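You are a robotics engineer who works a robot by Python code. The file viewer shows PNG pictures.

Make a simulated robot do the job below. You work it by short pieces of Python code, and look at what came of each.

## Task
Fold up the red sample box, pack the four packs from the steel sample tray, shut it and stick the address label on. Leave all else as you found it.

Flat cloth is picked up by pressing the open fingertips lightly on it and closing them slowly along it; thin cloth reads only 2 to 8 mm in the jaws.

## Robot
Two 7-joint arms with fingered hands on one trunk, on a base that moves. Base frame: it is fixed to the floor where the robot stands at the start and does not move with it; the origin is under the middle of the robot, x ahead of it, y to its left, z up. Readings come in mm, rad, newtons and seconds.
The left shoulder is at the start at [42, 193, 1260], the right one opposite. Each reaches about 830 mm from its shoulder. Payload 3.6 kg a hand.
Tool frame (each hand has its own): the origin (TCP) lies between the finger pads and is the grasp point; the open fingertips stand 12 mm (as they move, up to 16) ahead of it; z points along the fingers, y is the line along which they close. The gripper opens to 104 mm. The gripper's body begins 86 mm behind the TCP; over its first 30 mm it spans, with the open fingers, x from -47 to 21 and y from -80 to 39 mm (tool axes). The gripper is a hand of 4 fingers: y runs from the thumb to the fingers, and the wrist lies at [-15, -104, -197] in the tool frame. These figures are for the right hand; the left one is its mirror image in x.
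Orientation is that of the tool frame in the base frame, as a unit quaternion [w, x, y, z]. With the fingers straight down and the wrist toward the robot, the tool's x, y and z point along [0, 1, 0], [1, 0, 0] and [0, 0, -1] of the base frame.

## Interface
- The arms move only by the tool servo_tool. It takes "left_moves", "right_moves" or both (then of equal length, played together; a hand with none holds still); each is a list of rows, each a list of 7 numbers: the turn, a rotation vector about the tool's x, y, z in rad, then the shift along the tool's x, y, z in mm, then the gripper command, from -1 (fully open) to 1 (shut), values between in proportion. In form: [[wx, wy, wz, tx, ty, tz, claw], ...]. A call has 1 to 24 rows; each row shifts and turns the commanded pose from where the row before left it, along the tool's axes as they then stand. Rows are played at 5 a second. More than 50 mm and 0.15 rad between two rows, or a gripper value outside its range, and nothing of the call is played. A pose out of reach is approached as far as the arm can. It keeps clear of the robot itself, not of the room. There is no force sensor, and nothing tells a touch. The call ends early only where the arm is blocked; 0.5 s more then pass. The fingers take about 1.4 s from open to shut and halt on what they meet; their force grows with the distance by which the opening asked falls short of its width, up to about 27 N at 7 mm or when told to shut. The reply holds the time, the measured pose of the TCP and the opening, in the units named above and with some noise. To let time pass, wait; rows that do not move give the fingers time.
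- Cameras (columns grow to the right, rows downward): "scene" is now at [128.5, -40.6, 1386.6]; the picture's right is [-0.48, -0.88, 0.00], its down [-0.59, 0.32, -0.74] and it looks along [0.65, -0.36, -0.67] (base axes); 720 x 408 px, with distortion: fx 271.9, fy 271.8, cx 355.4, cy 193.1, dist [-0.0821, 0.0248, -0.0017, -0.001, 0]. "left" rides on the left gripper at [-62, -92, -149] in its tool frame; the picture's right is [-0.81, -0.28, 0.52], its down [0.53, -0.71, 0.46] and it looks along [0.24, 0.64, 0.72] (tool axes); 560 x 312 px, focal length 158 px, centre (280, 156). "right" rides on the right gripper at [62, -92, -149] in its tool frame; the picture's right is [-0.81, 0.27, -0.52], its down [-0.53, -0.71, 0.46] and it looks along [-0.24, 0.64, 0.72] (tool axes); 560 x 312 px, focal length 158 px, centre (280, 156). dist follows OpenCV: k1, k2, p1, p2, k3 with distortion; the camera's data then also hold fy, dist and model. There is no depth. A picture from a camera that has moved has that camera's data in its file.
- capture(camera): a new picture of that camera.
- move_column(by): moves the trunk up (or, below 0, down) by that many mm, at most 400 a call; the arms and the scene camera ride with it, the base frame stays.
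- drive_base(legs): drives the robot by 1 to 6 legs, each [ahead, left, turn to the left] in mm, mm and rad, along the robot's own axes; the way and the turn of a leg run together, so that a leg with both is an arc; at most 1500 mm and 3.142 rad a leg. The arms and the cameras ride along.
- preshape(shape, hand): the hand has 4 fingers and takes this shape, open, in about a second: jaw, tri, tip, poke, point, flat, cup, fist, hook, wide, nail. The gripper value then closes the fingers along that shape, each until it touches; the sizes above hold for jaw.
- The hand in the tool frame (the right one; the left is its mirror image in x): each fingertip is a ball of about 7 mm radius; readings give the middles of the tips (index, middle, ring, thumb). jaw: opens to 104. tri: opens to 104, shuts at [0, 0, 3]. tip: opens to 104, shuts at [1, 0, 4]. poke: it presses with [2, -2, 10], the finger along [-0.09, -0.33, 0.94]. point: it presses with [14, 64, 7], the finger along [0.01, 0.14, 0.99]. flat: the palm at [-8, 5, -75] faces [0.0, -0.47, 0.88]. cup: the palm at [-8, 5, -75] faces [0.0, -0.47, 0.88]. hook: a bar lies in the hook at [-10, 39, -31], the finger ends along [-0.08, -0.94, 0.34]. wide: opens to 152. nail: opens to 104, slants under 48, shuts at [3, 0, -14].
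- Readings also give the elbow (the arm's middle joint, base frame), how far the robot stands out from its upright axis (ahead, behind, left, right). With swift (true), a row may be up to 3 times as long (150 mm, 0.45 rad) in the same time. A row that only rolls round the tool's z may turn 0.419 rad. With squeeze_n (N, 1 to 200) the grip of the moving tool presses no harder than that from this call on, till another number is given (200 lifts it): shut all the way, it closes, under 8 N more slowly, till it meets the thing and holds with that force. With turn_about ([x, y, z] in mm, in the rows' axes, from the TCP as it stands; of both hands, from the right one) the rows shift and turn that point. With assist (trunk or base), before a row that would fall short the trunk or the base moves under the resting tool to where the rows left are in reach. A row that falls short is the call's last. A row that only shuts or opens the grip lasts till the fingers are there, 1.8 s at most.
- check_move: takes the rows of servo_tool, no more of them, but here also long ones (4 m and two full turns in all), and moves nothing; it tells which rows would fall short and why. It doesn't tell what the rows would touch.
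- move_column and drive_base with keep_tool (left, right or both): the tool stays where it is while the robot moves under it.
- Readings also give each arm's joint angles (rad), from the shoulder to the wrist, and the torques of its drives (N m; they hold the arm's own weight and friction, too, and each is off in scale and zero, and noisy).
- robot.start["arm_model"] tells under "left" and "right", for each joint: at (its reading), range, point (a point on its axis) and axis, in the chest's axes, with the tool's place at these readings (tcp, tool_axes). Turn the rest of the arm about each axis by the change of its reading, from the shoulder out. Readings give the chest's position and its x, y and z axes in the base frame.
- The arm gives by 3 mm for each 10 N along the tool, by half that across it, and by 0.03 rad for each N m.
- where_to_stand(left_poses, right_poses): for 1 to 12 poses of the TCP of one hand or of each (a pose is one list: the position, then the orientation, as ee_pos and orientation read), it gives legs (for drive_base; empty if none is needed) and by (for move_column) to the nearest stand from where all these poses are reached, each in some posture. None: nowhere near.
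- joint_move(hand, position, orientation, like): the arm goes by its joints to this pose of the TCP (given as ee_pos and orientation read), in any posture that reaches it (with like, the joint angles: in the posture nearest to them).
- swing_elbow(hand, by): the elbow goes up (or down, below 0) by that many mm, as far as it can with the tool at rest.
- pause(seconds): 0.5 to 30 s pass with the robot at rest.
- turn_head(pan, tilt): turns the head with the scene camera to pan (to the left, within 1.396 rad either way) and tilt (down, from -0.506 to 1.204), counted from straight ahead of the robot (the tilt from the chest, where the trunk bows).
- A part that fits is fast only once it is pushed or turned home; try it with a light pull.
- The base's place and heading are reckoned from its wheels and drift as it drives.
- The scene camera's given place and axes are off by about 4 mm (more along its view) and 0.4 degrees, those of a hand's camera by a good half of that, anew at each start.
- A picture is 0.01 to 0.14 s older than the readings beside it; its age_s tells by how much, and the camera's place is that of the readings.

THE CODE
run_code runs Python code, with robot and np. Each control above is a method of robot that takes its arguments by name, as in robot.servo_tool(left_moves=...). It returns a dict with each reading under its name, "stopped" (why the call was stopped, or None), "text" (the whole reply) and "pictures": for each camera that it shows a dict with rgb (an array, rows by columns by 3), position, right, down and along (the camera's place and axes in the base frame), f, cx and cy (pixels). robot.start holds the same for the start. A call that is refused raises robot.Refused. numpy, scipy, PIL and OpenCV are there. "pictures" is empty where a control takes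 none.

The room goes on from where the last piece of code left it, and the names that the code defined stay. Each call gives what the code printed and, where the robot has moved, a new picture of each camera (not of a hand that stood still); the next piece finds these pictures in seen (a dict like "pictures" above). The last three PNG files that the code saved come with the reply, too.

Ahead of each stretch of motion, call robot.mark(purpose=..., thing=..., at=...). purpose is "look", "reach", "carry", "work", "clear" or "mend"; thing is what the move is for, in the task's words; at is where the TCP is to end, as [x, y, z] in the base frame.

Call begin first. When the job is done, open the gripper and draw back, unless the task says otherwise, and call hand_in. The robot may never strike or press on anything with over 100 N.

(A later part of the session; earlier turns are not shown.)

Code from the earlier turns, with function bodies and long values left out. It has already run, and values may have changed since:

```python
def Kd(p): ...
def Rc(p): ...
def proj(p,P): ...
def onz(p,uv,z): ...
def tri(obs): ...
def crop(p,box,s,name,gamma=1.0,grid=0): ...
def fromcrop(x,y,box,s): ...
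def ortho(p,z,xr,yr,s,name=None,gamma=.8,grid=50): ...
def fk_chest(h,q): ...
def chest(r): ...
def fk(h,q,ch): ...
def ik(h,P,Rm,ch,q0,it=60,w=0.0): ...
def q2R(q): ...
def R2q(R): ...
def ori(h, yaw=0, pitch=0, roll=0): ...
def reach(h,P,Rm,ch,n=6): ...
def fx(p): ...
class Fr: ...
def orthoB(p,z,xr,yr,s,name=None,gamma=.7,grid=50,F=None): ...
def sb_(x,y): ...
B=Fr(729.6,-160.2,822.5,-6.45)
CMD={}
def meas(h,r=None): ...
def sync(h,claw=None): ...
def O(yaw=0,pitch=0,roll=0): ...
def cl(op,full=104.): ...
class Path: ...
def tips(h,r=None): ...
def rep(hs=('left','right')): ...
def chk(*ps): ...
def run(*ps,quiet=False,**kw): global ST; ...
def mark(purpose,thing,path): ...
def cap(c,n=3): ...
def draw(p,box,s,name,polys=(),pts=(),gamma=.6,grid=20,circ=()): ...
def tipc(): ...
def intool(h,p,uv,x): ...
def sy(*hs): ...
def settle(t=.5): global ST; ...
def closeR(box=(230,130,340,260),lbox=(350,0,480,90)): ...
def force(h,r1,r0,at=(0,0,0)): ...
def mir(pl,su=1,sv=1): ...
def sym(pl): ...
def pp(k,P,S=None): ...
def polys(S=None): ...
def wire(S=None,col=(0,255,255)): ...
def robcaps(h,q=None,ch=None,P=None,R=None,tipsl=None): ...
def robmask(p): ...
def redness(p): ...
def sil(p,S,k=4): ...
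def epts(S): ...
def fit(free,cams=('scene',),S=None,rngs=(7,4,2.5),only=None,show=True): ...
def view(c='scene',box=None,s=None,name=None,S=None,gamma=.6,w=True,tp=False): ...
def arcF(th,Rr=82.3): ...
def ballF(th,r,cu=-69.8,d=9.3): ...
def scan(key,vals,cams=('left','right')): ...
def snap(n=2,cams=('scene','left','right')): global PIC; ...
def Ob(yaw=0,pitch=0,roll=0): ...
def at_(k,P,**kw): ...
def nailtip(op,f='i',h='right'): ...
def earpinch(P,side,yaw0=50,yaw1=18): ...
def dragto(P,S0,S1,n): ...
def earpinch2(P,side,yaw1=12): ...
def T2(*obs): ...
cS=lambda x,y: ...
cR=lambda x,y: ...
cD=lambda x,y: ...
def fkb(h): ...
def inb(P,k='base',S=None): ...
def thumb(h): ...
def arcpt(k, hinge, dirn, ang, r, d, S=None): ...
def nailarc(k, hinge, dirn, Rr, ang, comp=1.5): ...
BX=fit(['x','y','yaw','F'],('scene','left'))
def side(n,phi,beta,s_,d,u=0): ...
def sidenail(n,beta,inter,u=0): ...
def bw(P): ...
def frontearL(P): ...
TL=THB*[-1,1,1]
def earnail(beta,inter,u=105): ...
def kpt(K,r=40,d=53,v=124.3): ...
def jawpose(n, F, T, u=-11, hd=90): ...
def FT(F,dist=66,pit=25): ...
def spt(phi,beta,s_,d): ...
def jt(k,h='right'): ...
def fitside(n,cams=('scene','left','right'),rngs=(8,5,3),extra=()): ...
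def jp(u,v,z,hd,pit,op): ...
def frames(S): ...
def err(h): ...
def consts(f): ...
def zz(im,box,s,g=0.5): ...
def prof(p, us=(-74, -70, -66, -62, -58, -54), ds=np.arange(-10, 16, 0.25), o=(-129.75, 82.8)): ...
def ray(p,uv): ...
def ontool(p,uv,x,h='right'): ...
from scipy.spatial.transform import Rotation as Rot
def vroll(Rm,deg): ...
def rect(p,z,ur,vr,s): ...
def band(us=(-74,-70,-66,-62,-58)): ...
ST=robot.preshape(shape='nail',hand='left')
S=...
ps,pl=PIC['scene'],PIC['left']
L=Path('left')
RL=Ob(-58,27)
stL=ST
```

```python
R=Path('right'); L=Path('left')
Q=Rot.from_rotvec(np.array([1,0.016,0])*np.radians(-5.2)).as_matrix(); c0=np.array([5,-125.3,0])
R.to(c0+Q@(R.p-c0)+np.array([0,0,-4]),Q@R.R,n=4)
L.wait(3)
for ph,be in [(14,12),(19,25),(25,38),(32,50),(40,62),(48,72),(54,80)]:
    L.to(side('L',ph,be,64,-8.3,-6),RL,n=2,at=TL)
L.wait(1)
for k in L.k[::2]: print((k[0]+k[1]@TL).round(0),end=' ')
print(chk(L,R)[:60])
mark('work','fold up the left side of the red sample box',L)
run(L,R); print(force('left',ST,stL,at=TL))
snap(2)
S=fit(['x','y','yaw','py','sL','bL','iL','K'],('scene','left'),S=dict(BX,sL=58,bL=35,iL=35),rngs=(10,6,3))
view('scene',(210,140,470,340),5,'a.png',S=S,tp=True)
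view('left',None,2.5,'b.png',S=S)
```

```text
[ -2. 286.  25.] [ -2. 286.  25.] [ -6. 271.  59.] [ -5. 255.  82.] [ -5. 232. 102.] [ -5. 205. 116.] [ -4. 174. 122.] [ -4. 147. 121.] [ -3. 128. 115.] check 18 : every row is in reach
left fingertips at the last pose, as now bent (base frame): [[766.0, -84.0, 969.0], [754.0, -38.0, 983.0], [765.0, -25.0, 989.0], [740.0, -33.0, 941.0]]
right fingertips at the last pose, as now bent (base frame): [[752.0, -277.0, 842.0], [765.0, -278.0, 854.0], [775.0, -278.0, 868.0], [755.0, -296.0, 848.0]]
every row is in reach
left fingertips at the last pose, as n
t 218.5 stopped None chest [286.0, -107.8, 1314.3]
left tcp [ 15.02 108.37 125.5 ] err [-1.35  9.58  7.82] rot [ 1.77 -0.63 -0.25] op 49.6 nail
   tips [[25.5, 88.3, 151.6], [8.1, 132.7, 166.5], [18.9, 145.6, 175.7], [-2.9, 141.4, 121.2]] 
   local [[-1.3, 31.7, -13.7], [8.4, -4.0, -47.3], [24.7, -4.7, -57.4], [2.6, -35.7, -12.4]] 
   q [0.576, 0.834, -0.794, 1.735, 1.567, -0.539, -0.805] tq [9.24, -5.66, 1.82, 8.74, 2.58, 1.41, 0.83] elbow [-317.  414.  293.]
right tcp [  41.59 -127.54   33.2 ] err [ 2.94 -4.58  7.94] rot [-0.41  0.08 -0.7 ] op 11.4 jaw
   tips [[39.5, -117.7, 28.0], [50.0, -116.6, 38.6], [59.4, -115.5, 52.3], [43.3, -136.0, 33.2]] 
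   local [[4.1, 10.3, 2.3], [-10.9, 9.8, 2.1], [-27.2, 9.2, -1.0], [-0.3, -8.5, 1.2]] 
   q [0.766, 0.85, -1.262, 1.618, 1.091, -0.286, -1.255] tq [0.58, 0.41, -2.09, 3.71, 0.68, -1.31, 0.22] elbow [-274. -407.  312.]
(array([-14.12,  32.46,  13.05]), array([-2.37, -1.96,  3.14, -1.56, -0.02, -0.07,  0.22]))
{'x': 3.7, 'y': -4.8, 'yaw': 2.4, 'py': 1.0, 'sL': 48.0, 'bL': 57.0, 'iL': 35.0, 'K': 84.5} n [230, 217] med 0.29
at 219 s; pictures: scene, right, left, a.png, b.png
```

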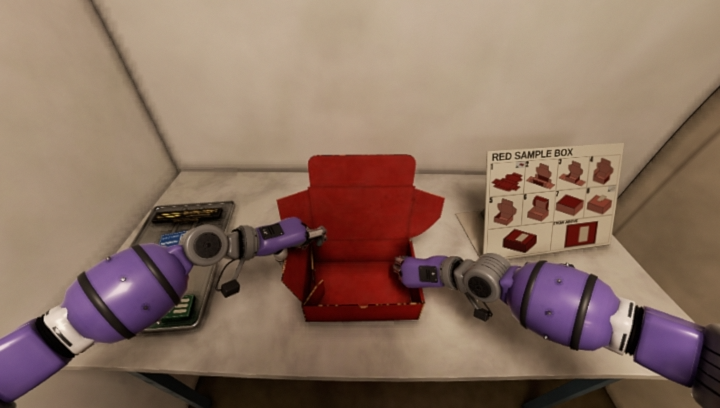

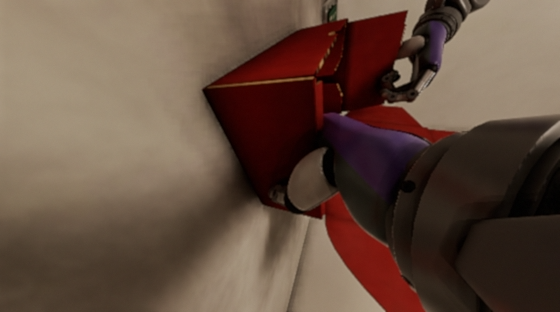

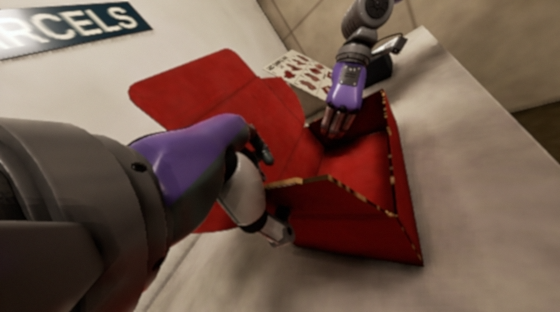

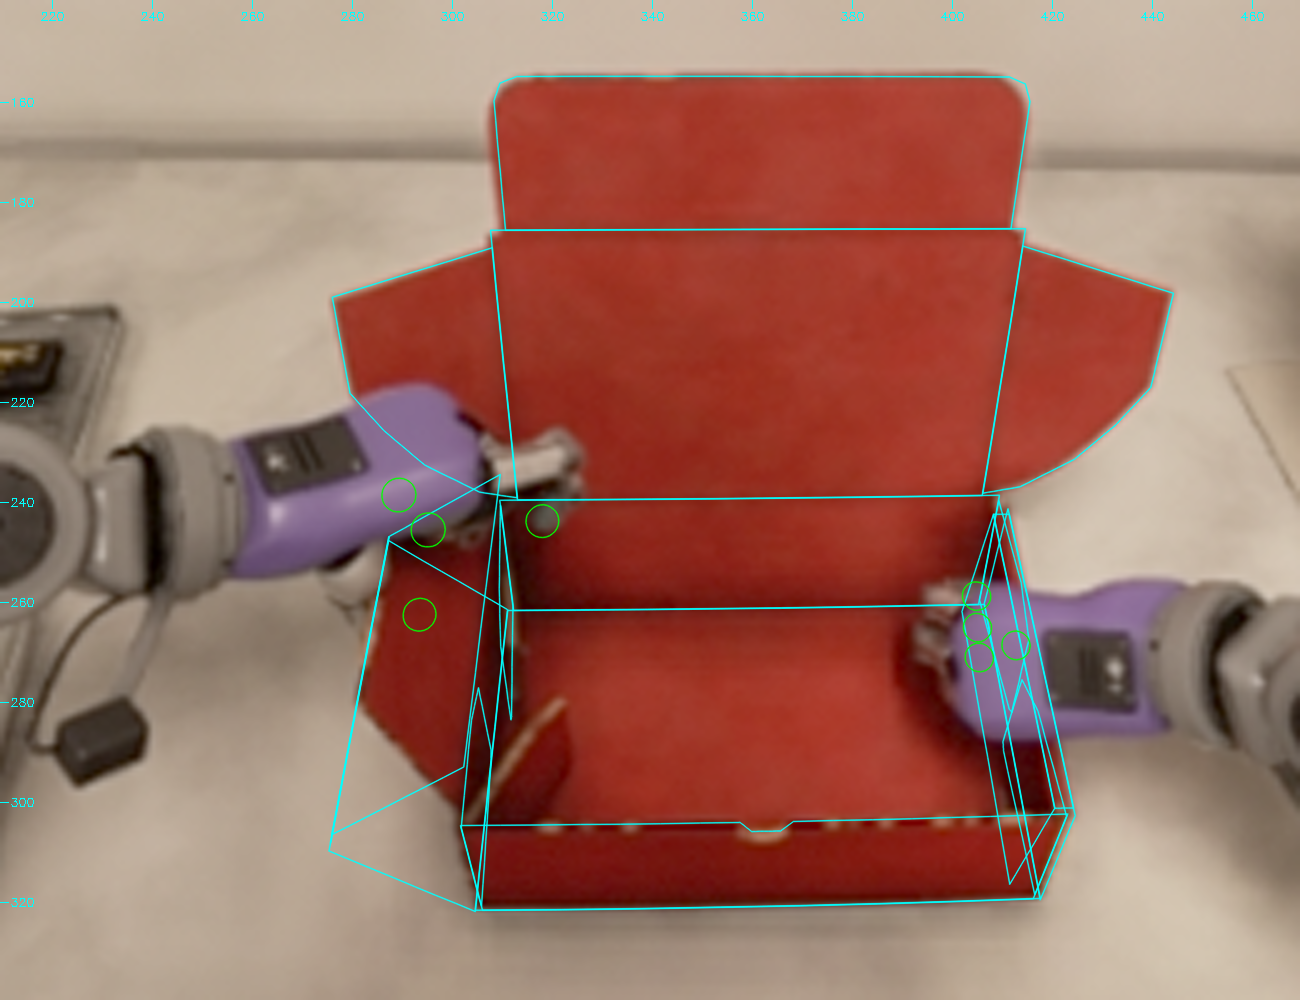

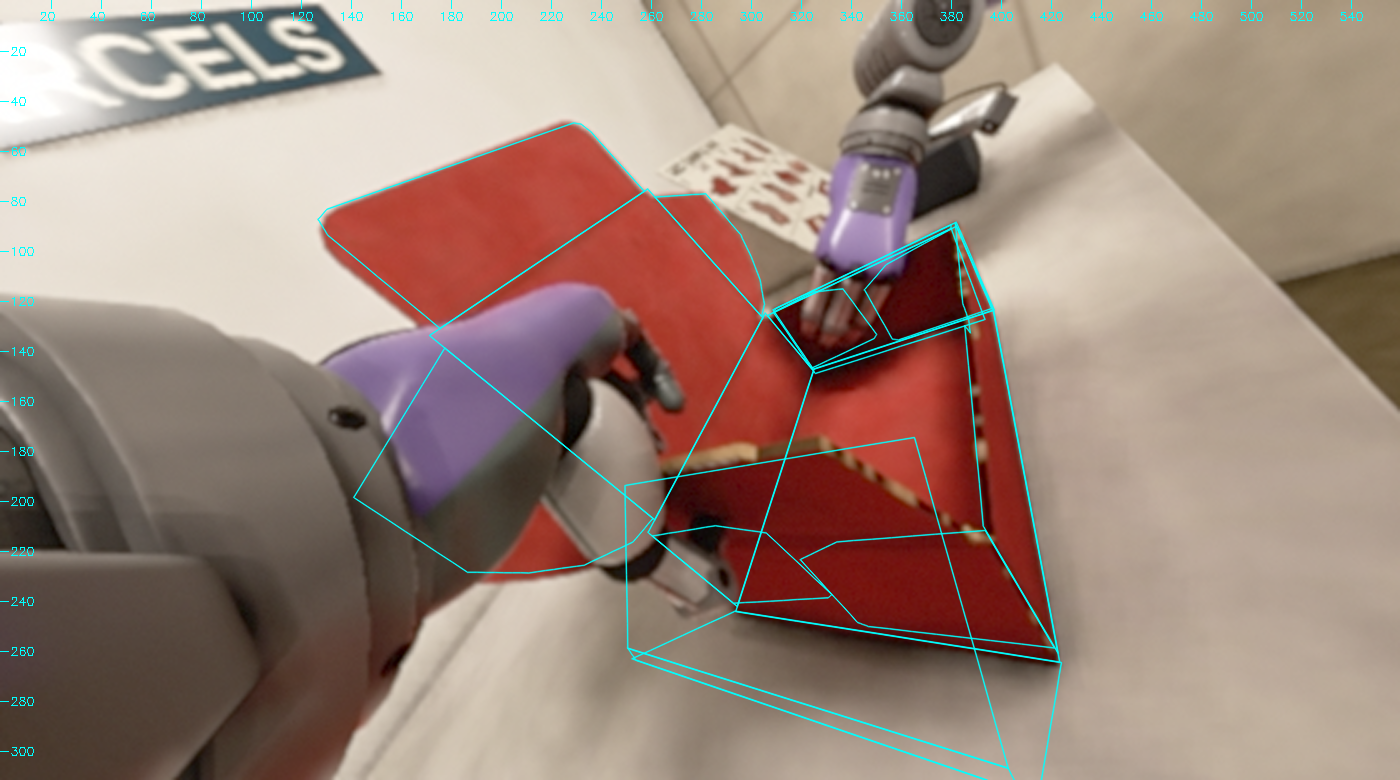

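```python
S=fit(['x','y','yaw','py','sL','bL','iL','K','F','eFL'],('scene','left','right'),S=dict(S,sL=95,bL=-10,iL=-10,eFL=120),rngs=(8,5,3))
view('scene',(250,200,370,330),8,'a.png',S=S,tp=True)
view('left',(200,120,440,280),5,'b.png',S=S)
view('right',(290,0,450,130),7,'c.png',S=S,tp=True)
```

```text
{'x': 3.3, 'y': -3.3, 'yaw': 2.1, 'py': 0.8, 'sL': 91.8, 'bL': 46.6, 'iL': -74.1, 'K': 84.6, 'F': 89.1, 'eFL': 104.0} n [272, 259, 126] med 0.52
at 219 s; pictures: a.png, b.png, c.png
```

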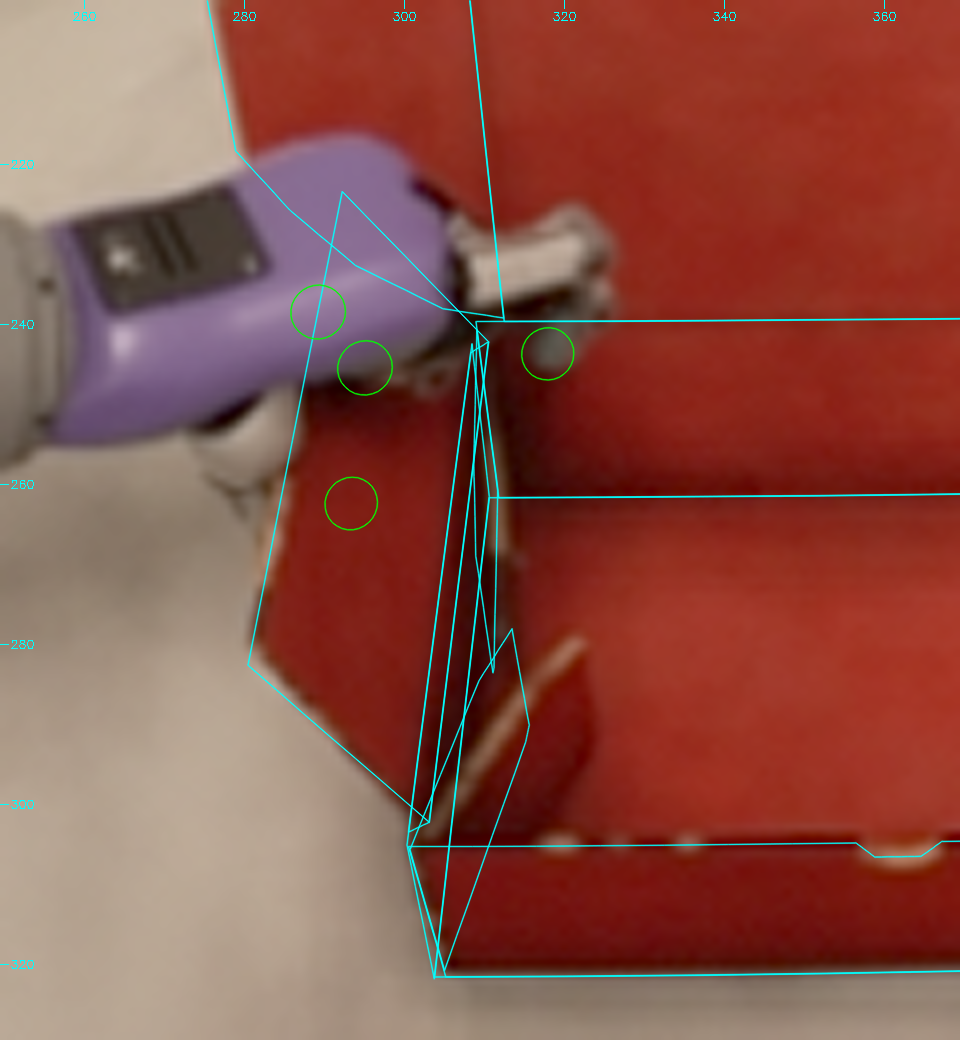

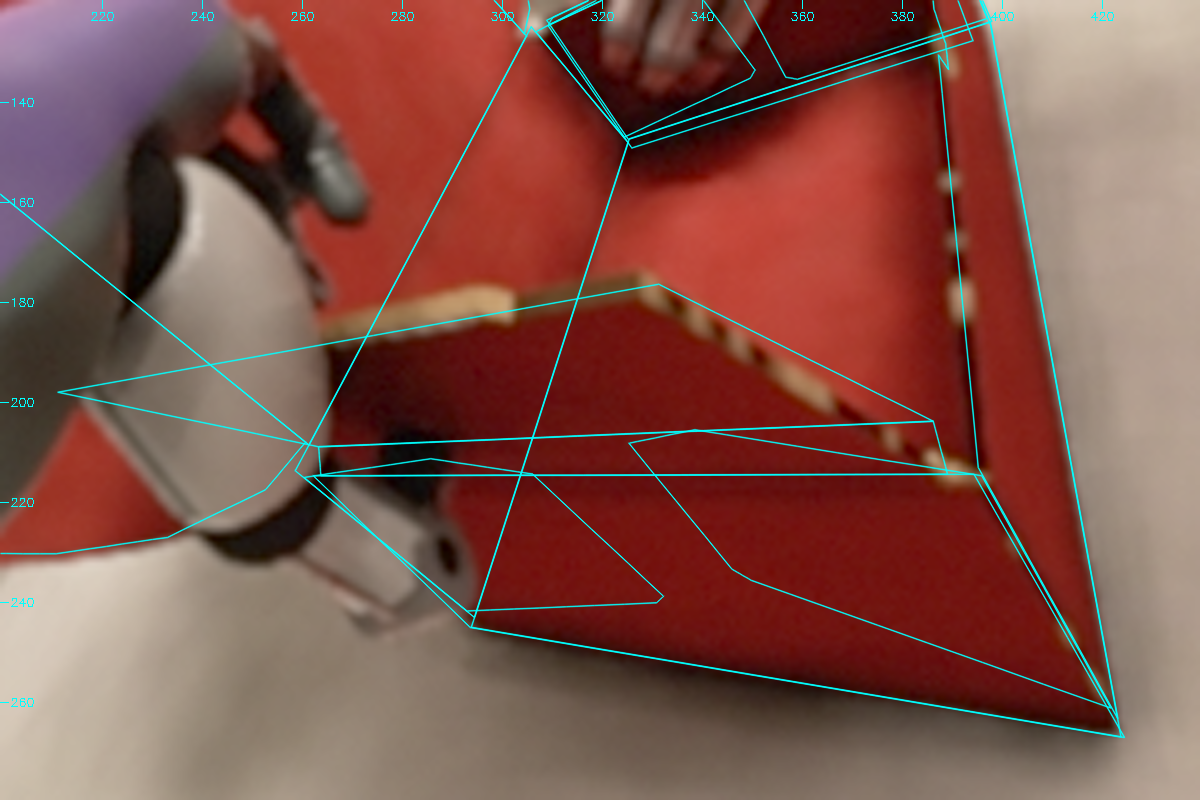

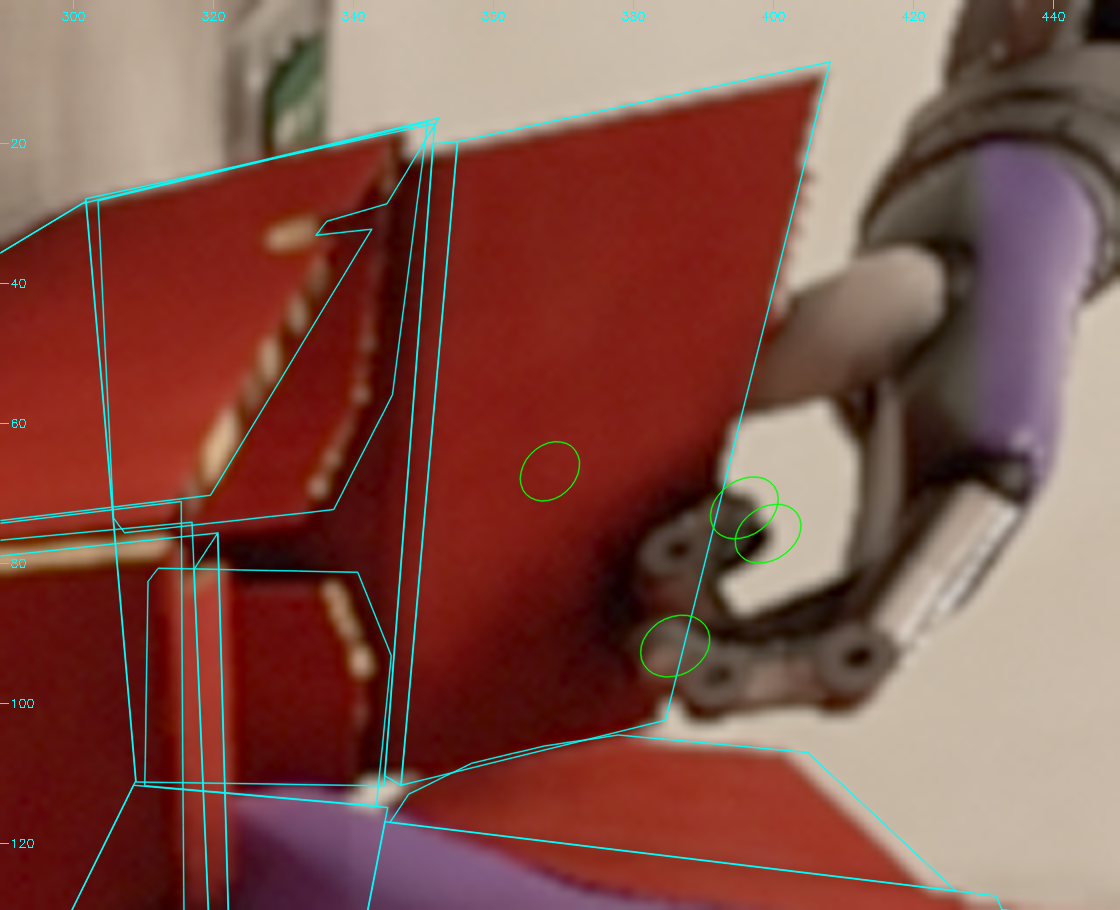

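```python
BX.update(x=3.5,y=-2,yaw=2.0)
L=Path('left')
L.to(bw([-4,162,117]),RL,n=2,at=TL).to(bw([-4,192,108]),n=2,at=TL).to(bw([-4,206,135]),n=2,at=TL).to(bw([-4,222,163]),n=2,at=TL)
pj,Rj,cj=jawpose('L',(288,88),FT((288,88),119,12),u=-11,hd=72)
print(inb(pj),cj)
L.to(bw([0,275,150]),Ob(-65,20),n=2).to(pj,Rj,n=3)
L.smooth(1,2)
print(chk(L)[:60])
mark('mend','free the left side flap of the red sample box from the fingers',L)
run(L)
ST=robot.preshape(shape='jaw',hand='left'); CMD['left']=list(CMD['left']); CMD['left'][2]=-1
rep()
snap(2)
S=fit(['x','y','yaw','py','sL','bL','iL','K','F'],('scene','left'),S=dict(BX,sL=44,bL=0,iL=0,eFL=92),rngs=(10,6,3))
view('scene',(180,140,470,340),4.5,'a.png',S=S,tp=True)
view('left',None,2.5,'b.png',S=S)
```

```text
Traceback (most recent call last):
  File "code134", line 4, in <module>
    pj,Rj,cj=jawpose('L',(288,88),FT((288,88),119,12),u=-11,hd=72)
             ~~~~~~~^^^^^^^^^^^^^^^^^^^^^^^^^^^^^^^^^^^^^^^^^^^^^^
  File "code83", line 6, in jawpose
    return bw((u,sg*m[0],m[1]))-Rm@np.array([0,0,3.3]),Rm,cl(np.linalg.norm(F-T)-14.5)
           ~~^^^^^^^^^^^^^^^^^^
  File "code59", line 1, in bw
    def bw(P): return pp('base',P)   # blank -> B
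                      ~~^^^^^^^^^^
  File "code28", line 26, in pp
    R,t=frames(S or BX)[k]; P=np.array(P,float)
                              ~~~~~~~~^^^^^^^^^
ValueError: setting an array element with a sequence. The requested array has an inhomogeneous shape after 1 dimensions. The detected shape was (3,) + inhomogeneous part.
at 219 s; pictures: none, as the robot has not moved
```

```python
print(FT((288,88),119,12))
pj,Rj,cj=jawpose('L',*FT((288,88),119,12),u=-11,hd=72); print(inb(pj),Rj,cj)
```

```text
((288, 88), (np.float64(404.3995644873229), np.float64(63.25850879268664)))
[-11.21 346.85  78.86] [[ 0.94  0.33  0.07]
 [ 0.34 -0.92 -0.2 ]
 [ 0.    0.21 -0.98]] -1.0
at 219 s; pictures: none, as the robot has not moved
```

```python
L=Path('left')
L.to(bw([-4,162,117]),RL,n=2,at=TL).to(bw([-4,192,108]),n=2,at=TL).to(bw([-4,206,135]),n=2,at=TL).to(bw([-4,222,163]),n=2,at=TL)
pj,Rj,cj=jawpose('L',*FT((286,88),119,12),u=-18,hd=72)
L.to(bw([0,275,150]),Ob(-65,20),n=2).to(pj,Rj,n=3)
L.smooth(1,2)
print(chk(L)[:60])
mark('mend','free the left side flap of the red sample box from the fingers',L)
run(L)
ST=robot.preshape(shape='jaw',hand='left'); CMD['left']=list(CMD['left']); CMD['left'][2]=-1
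rep()
snap(2)
S=fit(['x','y','yaw','py','sL','bL','iL','K','F'],('scene','left'),S=dict(BX,sL=44,bL=0,iL=0,eFL=92),rngs=(10,6,3))
view('scene',(180,140,470,340),4.5,'a.png',S=S,tp=True)
view('left',None,2.5,'b.png',S=S)
```

```text
check 13 : every row is in reach
left fingertips at the last pose, as now bent (base frame): [[746.0, 155.0, 924.0], [746.0, 198.0, 950.0], [761.0, 206.0, 959.0], [734.0, 219.0, 909.0]]
every row is in reach
left fingertips at the last pose, as n
t 221.8 stopped None chest [287.8, -109.6, 1314.8]
left tcp [-26.68 341.06  82.9 ] err [ 0.05 -0.95  2.74] rot [-0.26 -0.    0.19] op 48.8 nail
   tips [[-18.2, 314.3, 103.0], [-23.5, 357.1, 128.3], [-9.5, 367.1, 134.4], [-39.9, 373.5, 88.1]] 
   local [[-1.3, 31.7, -13.7], [8.4, -4.0, -47.3], [25.0, -7.2, -54.3], [-1.2, -33.1, -12.5]] 
   q [0.545, 1.005, -0.59, 1.229, 2.005, -1.162, -1.545] tq [10.97, 15.75, 4.73, 3.88, 0.77, 0.09, 0.21] elbow [-337.  447.  335.]
t 222.7 stopped None chest [287.7, -109.5, 1314.8]
left tcp [-25.4 339.5  82.4] err [ 1.34 -2.51  2.24] rot [-0.16  0.04  0.3 ] op 93.1 jaw
   tips [[-11.5, 284.1, 91.8], [3.6, 295.3, 89.2], [18.1, 302.3, 90.9], [-45.6, 392.1, 67.9]] 
   local [[-6.2, 57.5, 2.8], [11.8, 51.8, 4.2], [27.9, 50.7, 2.2], [-0.7, -58.1, 2.3]] 
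   q [0.543, 1.005, -0.59, 1.232, 2.002, -1.157, -1.539] tq [11.02, 16.03, 4.81, 3.0, 0.97, -0.03, 0.13] elbow [-337.  447.  335.]
right tcp [  41.32 -125.15   32.2 ] err [ 2.67 -2.2   6.94] rot [-0.14 -0.25 -0.34] op 11.5 jaw
   tips [[39.2, -115.3, 27.0], [49.1, -114.9, 37.8], [59.2, -114.6, 51.2], [42.9, -134.5, 33.3]] 
   local [[4.1, 10.3, 2.3], [-10.5, 9.2, 1.6], [-27.0, 7.7, -0.7], [-0.9, -9.5, 0.3]] 
   q [0.766, 0.841, -1.272, 1.607, 1.098, -0.272, -1.267] tq [1.85, 6.77, -0.78, -0.73, 0.23, -1.68, 0.29] elbow [-271. -407.  315.]
{'x': 2.6, 'y': 0.0, 'yaw': 3.1, 'py': 2.9, 'sL': 44.0, 'bL': -0.2, 'iL': -8.0, 'K': 84.5, 'F': 86.8} n [329, 262] med 0.33
at 223 s; pictures: scene, right, left, a.png, b.png
```

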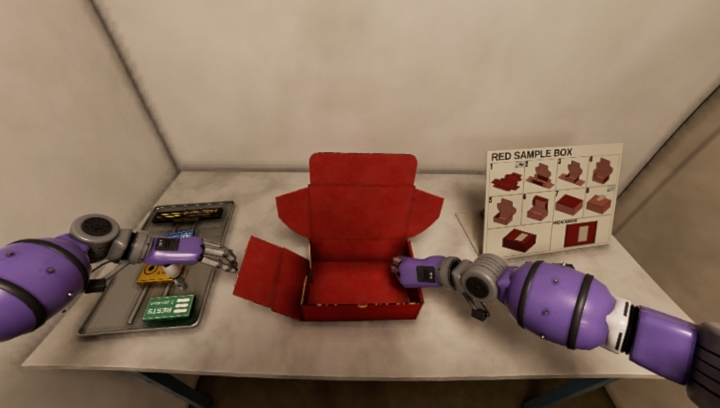

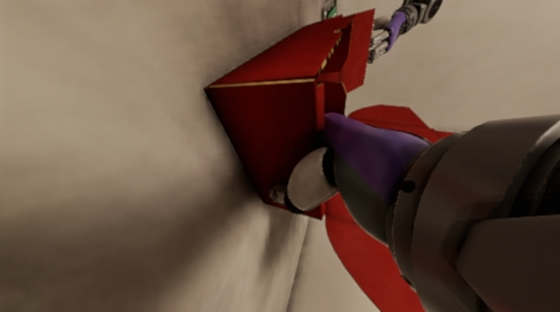

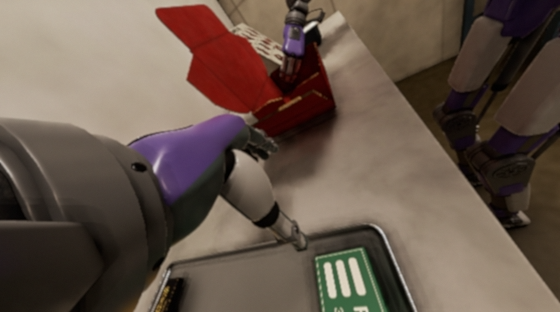

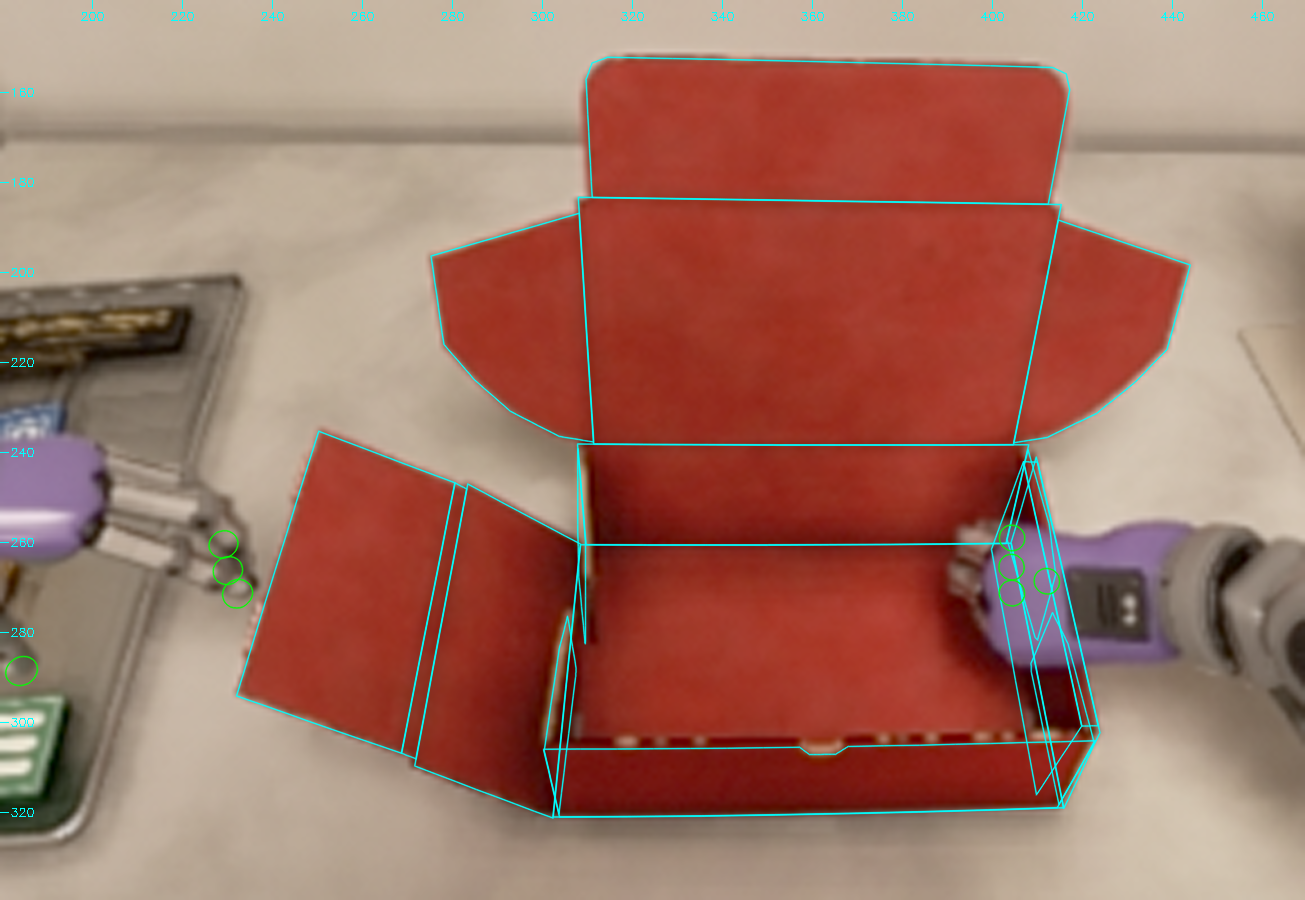

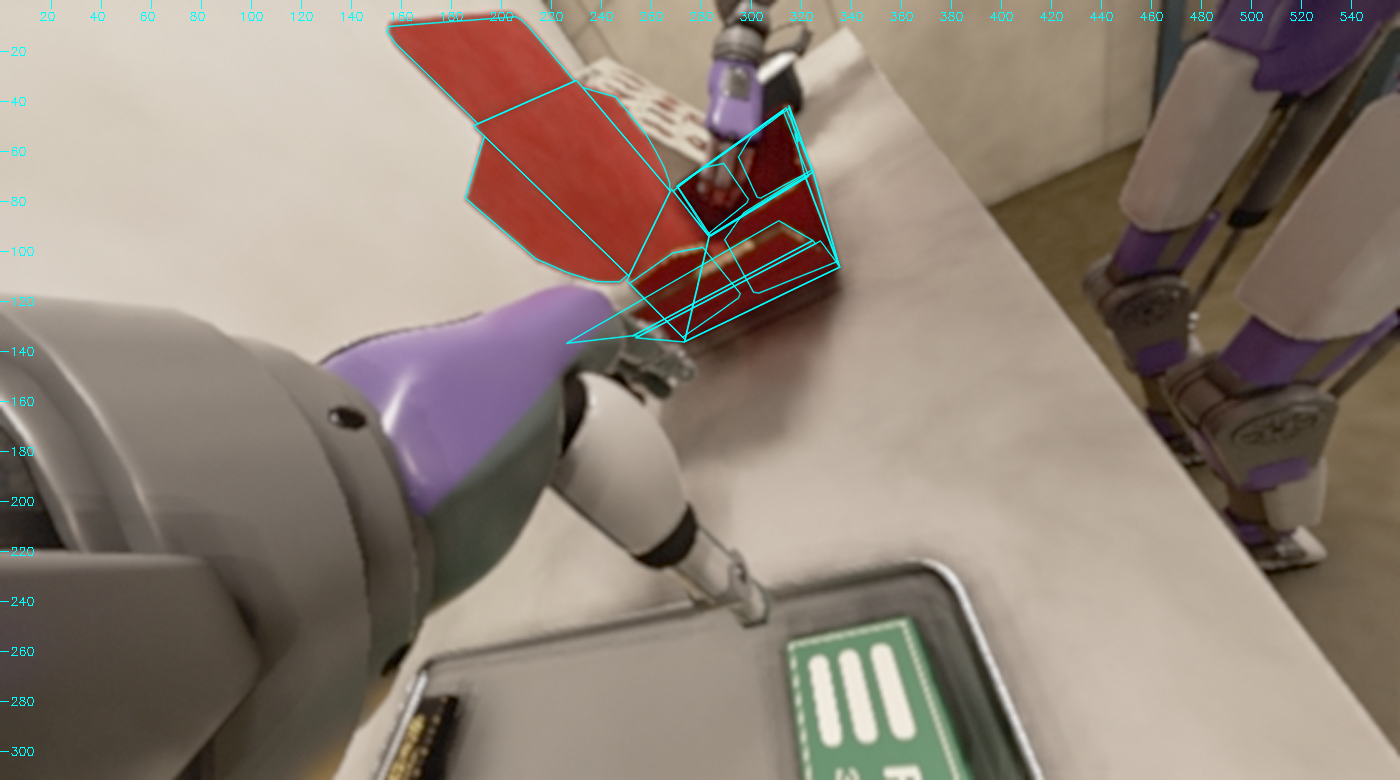

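```python
R=Path('right')
Q=Rot.from_rotvec(np.array([1,0.05,0])*np.radians(-3.5)).as_matrix(); c0=np.array([9,-128,0])
R.to(c0+Q@(R.p-c0)+np.array([0,0,-3]),Q@R.R,n=3)
mark('work','hold the red sample box flat on the table',R)
run(R,squeeze_n=12)
snap(2)
S=fit(['x','y','yaw','py','sL','iL','K','F'],('scene','left'),S=dict(S,py=0.5,bL=-4,iL=-4),rngs=(6,4,2.5))
S2_=fit(['x','y','yaw','py','sL','iL','K','F','lid'],('scene',),S=S,rngs=(4,2.5))
view('scene',(180,140,470,340),4.5,'a.png',S=S,tp=True)
```

```text
t 224.5 stopped None chest [288.1, -109.7, 1314.9]
right tcp [  42.07 -124.66   31.3 ] err [ 3.5  -3.25  9.31] rot [-0.05  0.01 -0.26] op 13.8 jaw
   tips [[39.5, -114.6, 25.3], [49.9, -112.7, 36.8], [60.0, -111.7, 48.6], [44.5, -132.9, 33.4]] 
   local [[4.5, 10.9, 2.1], [-11.1, 10.5, 1.3], [-26.6, 9.1, 0.0], [-2.0, -8.6, 0.5]] 
   q [0.724, 0.817, -1.206, 1.63, 0.941, -0.368, -1.175] tq [0.7, 5.57, -1.62, -0.35, 0.29, -1.78, 0.06] elbow [-273. -400.  304.]
{'x': 2.3, 'y': 0.5, 'yaw': 3.4, 'py': 0.7, 'sL': 44.3, 'iL': -3.9, 'K': 84.7, 'F': 87.0} n [322, 281] med 0.29
{'x': 2.3, 'y': 0.3, 'yaw': 3.3, 'py': 0.6, 'sL': 44.2, 'iL': -4.1, 'K': 84.5, 'F': 87.0, 'lid': -2.5} n [319] med 0.21
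at 225 s; pictures: scene, right, a.png
```

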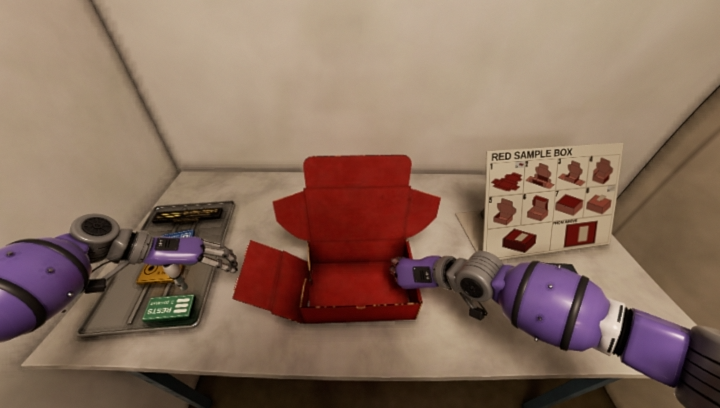

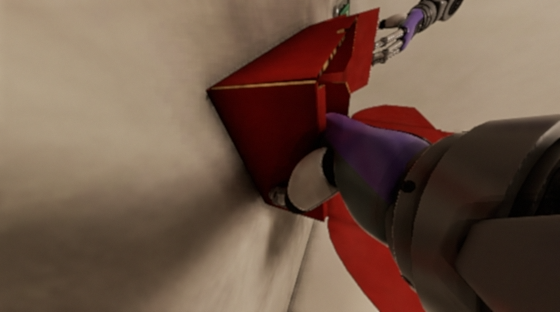

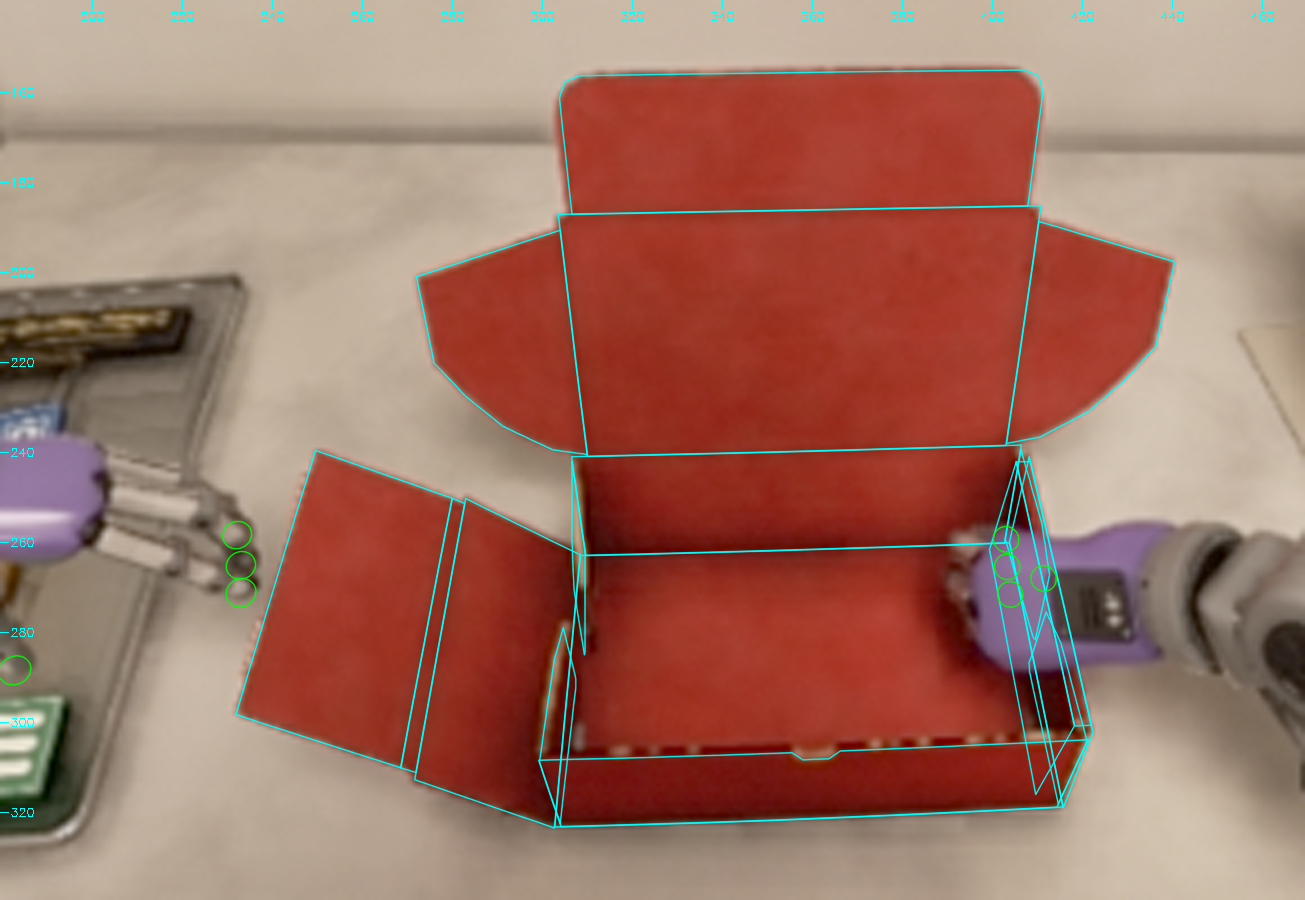

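```python
BX.update(x=2.3,y=-1.0,yaw=3.4,K=84.6,F=88,lid=-2.5,sL=44,bL=-4,iL=-4)
stL=ST
L=Path('left')
seq=[((278,78),96,18,72,2),((262,82),84,22,72,1),((243,98),80,23,74,2),((219,112),76,24,77,2),((192,122),72,25,80,2),((164,127),68,26,84,2),((140,126),65,26,88,2),((119,122),65,26,90,2),((100,114),65,26,90,2),((85,102),65,26,90,2)]
for F_,d_,p_,hd,n in seq:
    L.to(*jawpose('L',*FT(F_,d_,p_),u=-14,hd=hd),n=n)
L.smooth(1)
print(chk(L)[:60])
mark('work','fold up the left side of the red sample box and bend its inner wall over the ears',L)
run(L); print(force('left',ST,stL,at=(8,32,3)))
snap(2)
S=fit(['x','y','yaw','py','sL','bL','iL','K'],('scene','left'),S=dict(BX,sL=89,bL=36,iL=36),rngs=(6,4,2.5))
view('scene',(240,190,440,340),6,'a.png',S=S,tp=True)
view('left',(160,80,460,300),4,'b.png',S=S)
view('right',(270,0,430,130),7,'c.png',w=False)
```

```text
check 19 : every row is in reach
left fingertips at the last pose, as now bent (base frame): [[715.0, -99.0, 941.0], [732.0, -100.0, 940.0], [749.0, -99.0, 943.0], [727.0, 8.0, 890.0]]
every row is in reach
left fingertips at the last pose, as n
t 231.6 stopped None chest [286.9, -109.6, 1315.7]
left tcp [-17.56 113.45  96.  ] err [ 0.98 -0.18  3.98] rot [-0.49 -0.04 -0.01] op 52.1 jaw
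   tips [[-21.9, 79.8, 107.7], [-5.0, 84.2, 107.3], [11.4, 85.8, 110.9], [-18.9, 141.5, 79.0]] 
   local [[-6.3, 35.1, 4.4], [10.8, 31.8, 3.2], [27.3, 32.9, -0.2], [0.3, -32.7, 2.7]] 
   q [0.648, 0.681, -0.723, 1.365, 1.958, -1.134, -1.487] tq [12.25, 6.78, 4.02, 3.97, 0.43, 0.23, 0.09] elbow [-284.  378.  280.]
(array([-2.39, 10.81,  4.97]), array([ 2.31, -2.97,  1.84, -0.58, -0.56, -0.31, -0.03]))
{'x': 1.8, 'y': 2.5, 'yaw': 3.3, 'py': 0.5, 'sL': 91.6, 'bL': 10.2, 'iL': 36.0, 'K': 85.2} n [290, 180] med 0.51
at 232 s; pictures: scene, left, a.png, b.png, c.png
```

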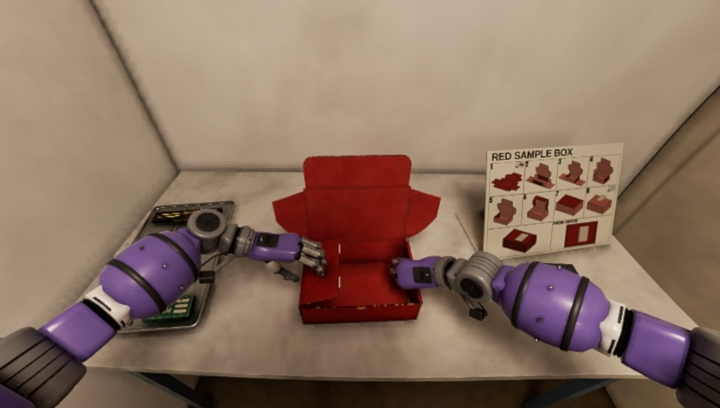

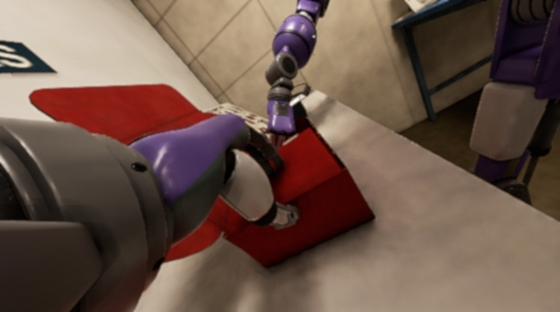

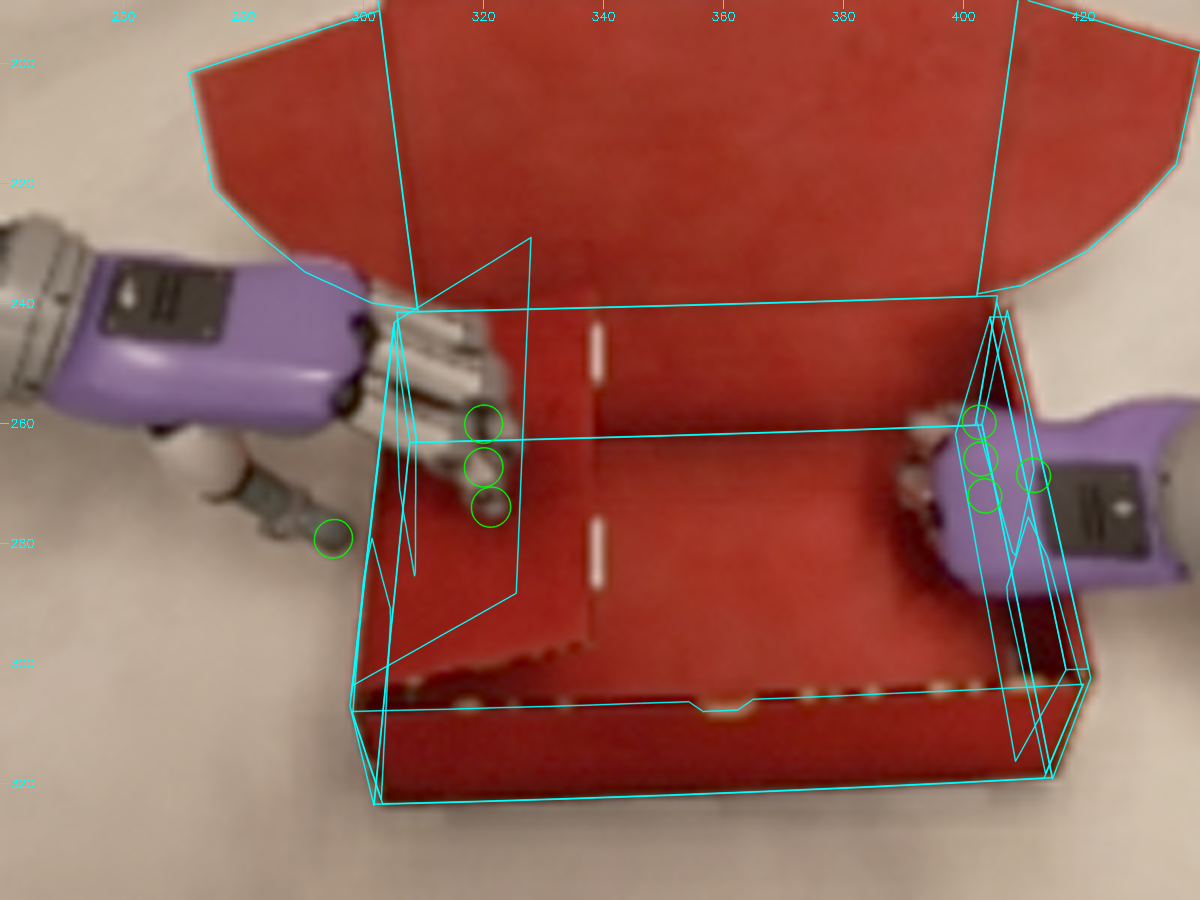

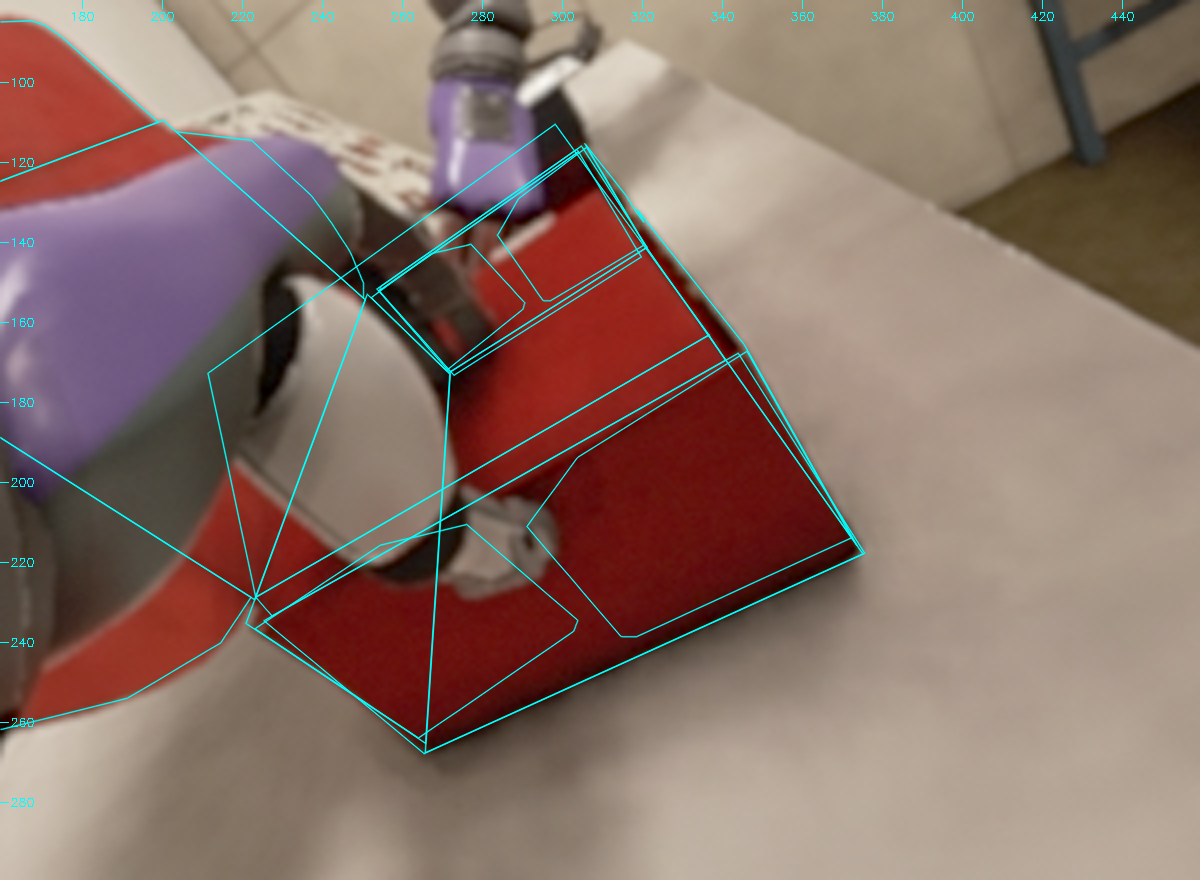

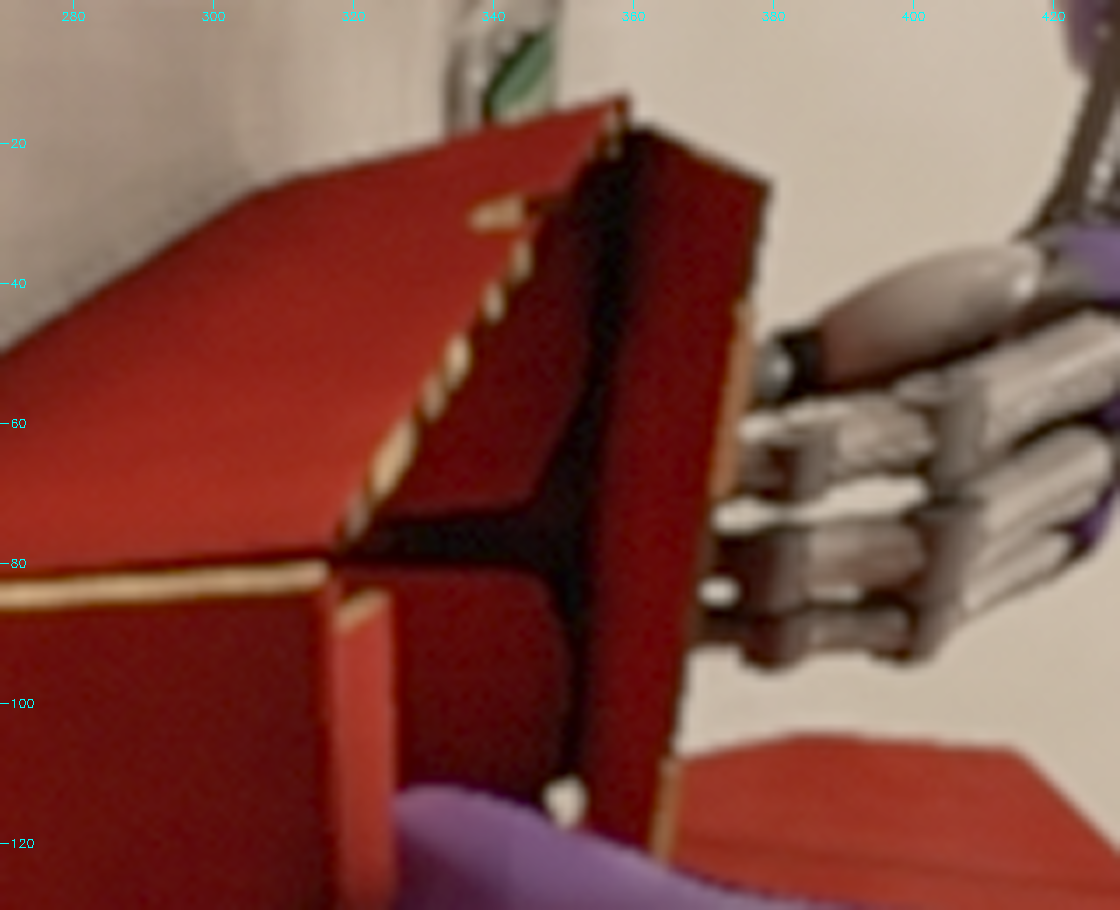

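```python
BX.update(x=2.0,y=-0.7,yaw=3.3,K=85,sL=90,bL=38,iL=38)
def jp(F_,T_,u=-14,roll=0):
    p_,R_,c_=jawpose('L',(F_[0],F_[1]-3),(T_[0],T_[1]-3),u=u,hd=90)
    return p_,vroll(R_,-roll),c_
L=Path('left')
for F_,T_ in [((75,88),(138,63)),((71,73),(138.5,53)),((73,57),(138.5,42))]:
    L.to(*jp(F_,T_),n=2)
mark('work','roll the left inner wall of the red sample box down over the ears',L)
run(L); f_=force('left',ST,stL,at=(8,32,3))[0]; print(f_)
if np.linalg.norm(f_)<22 and np.linalg.norm(err('left')[0])<9:
    L=Path('left')
    L.to(*jp((82,44),(138.5,36),u=-5,roll=10),n=2)
    L.to(*jp((94,40),(139.5,37),u=10,roll=25),n=2)
    print(chk(L)[:60])
    run(L); print(force('left',ST,stL,at=(8,32,3))[0])
snap(2)
view('scene',(240,190,440,340),6,'a.png',w=False,tp=True)
view('left',(160,60,460,280),4,'b.png',w=False)
view('right',(270,0,430,130),7,'c.png',w=False)
```

```text
t 233.4 stopped None chest [287.0, -109.6, 1315.7]
left tcp [-16.76 105.49  54.8 ] err [1.35 0.68 3.78] rot [-0.19 -0.12  0.16] op 51.5 jaw
   tips [[-20.4, 71.7, 58.1], [-3.6, 72.6, 58.4], [12.3, 75.6, 62.7], [-18.7, 136.1, 44.9]] 
   local [[-5.7, 33.4, 4.4], [11.2, 33.6, 4.1], [27.2, 32.5, -0.5], [-0.1, -32.1, 2.7]] 
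   q [0.71, 0.648, -0.864, 1.388, 1.702, -1.056, -1.309] tq [12.07, 5.97, 3.87, 3.96, 0.43, 0.13, 0.13] elbow [-268.  366.  283.]
[-1.97  9.87  6.38]
check 4 : every row is in reach
left fingertips at the last pose, as now bent (base frame): [[741.0, -79.0, 861.0], [757.0, -80.0, 869.0], [770.0, -80.0, 879.0], [752.0, -11.0, 861.0]]
every row is in reach
left fingertips at the last pose, as n
t 234.8 stopped None chest [286.4, -109.8, 1316.0]
left tcp [  5.29 115.22  42.7 ] err [ 0.04 -1.43  2.61] rot [-0.31 -0.09  0.39] op 38.4 jaw
   tips [[2.7, 85.5, 39.6], [18.5, 89.3, 45.9], [30.6, 94.5, 55.2], [4.0, 138.2, 38.8]] 
   local [[-5.5, 29.3, 3.0], [11.7, 26.5, 3.9], [26.9, 22.4, 0.4], [-1.4, -23.2, 2.0]] 
   q [0.614, 0.749, -0.934, 1.651, 1.269, -0.682, -1.211] tq [12.43, 9.25, 5.09, 4.06, 0.0, 0.74, 0.13] elbow [-300.  391.  283.]
[-8.67  8.16  7.68]
at 236 s; pictures: scene, left, a.png, b.png, c.png
```

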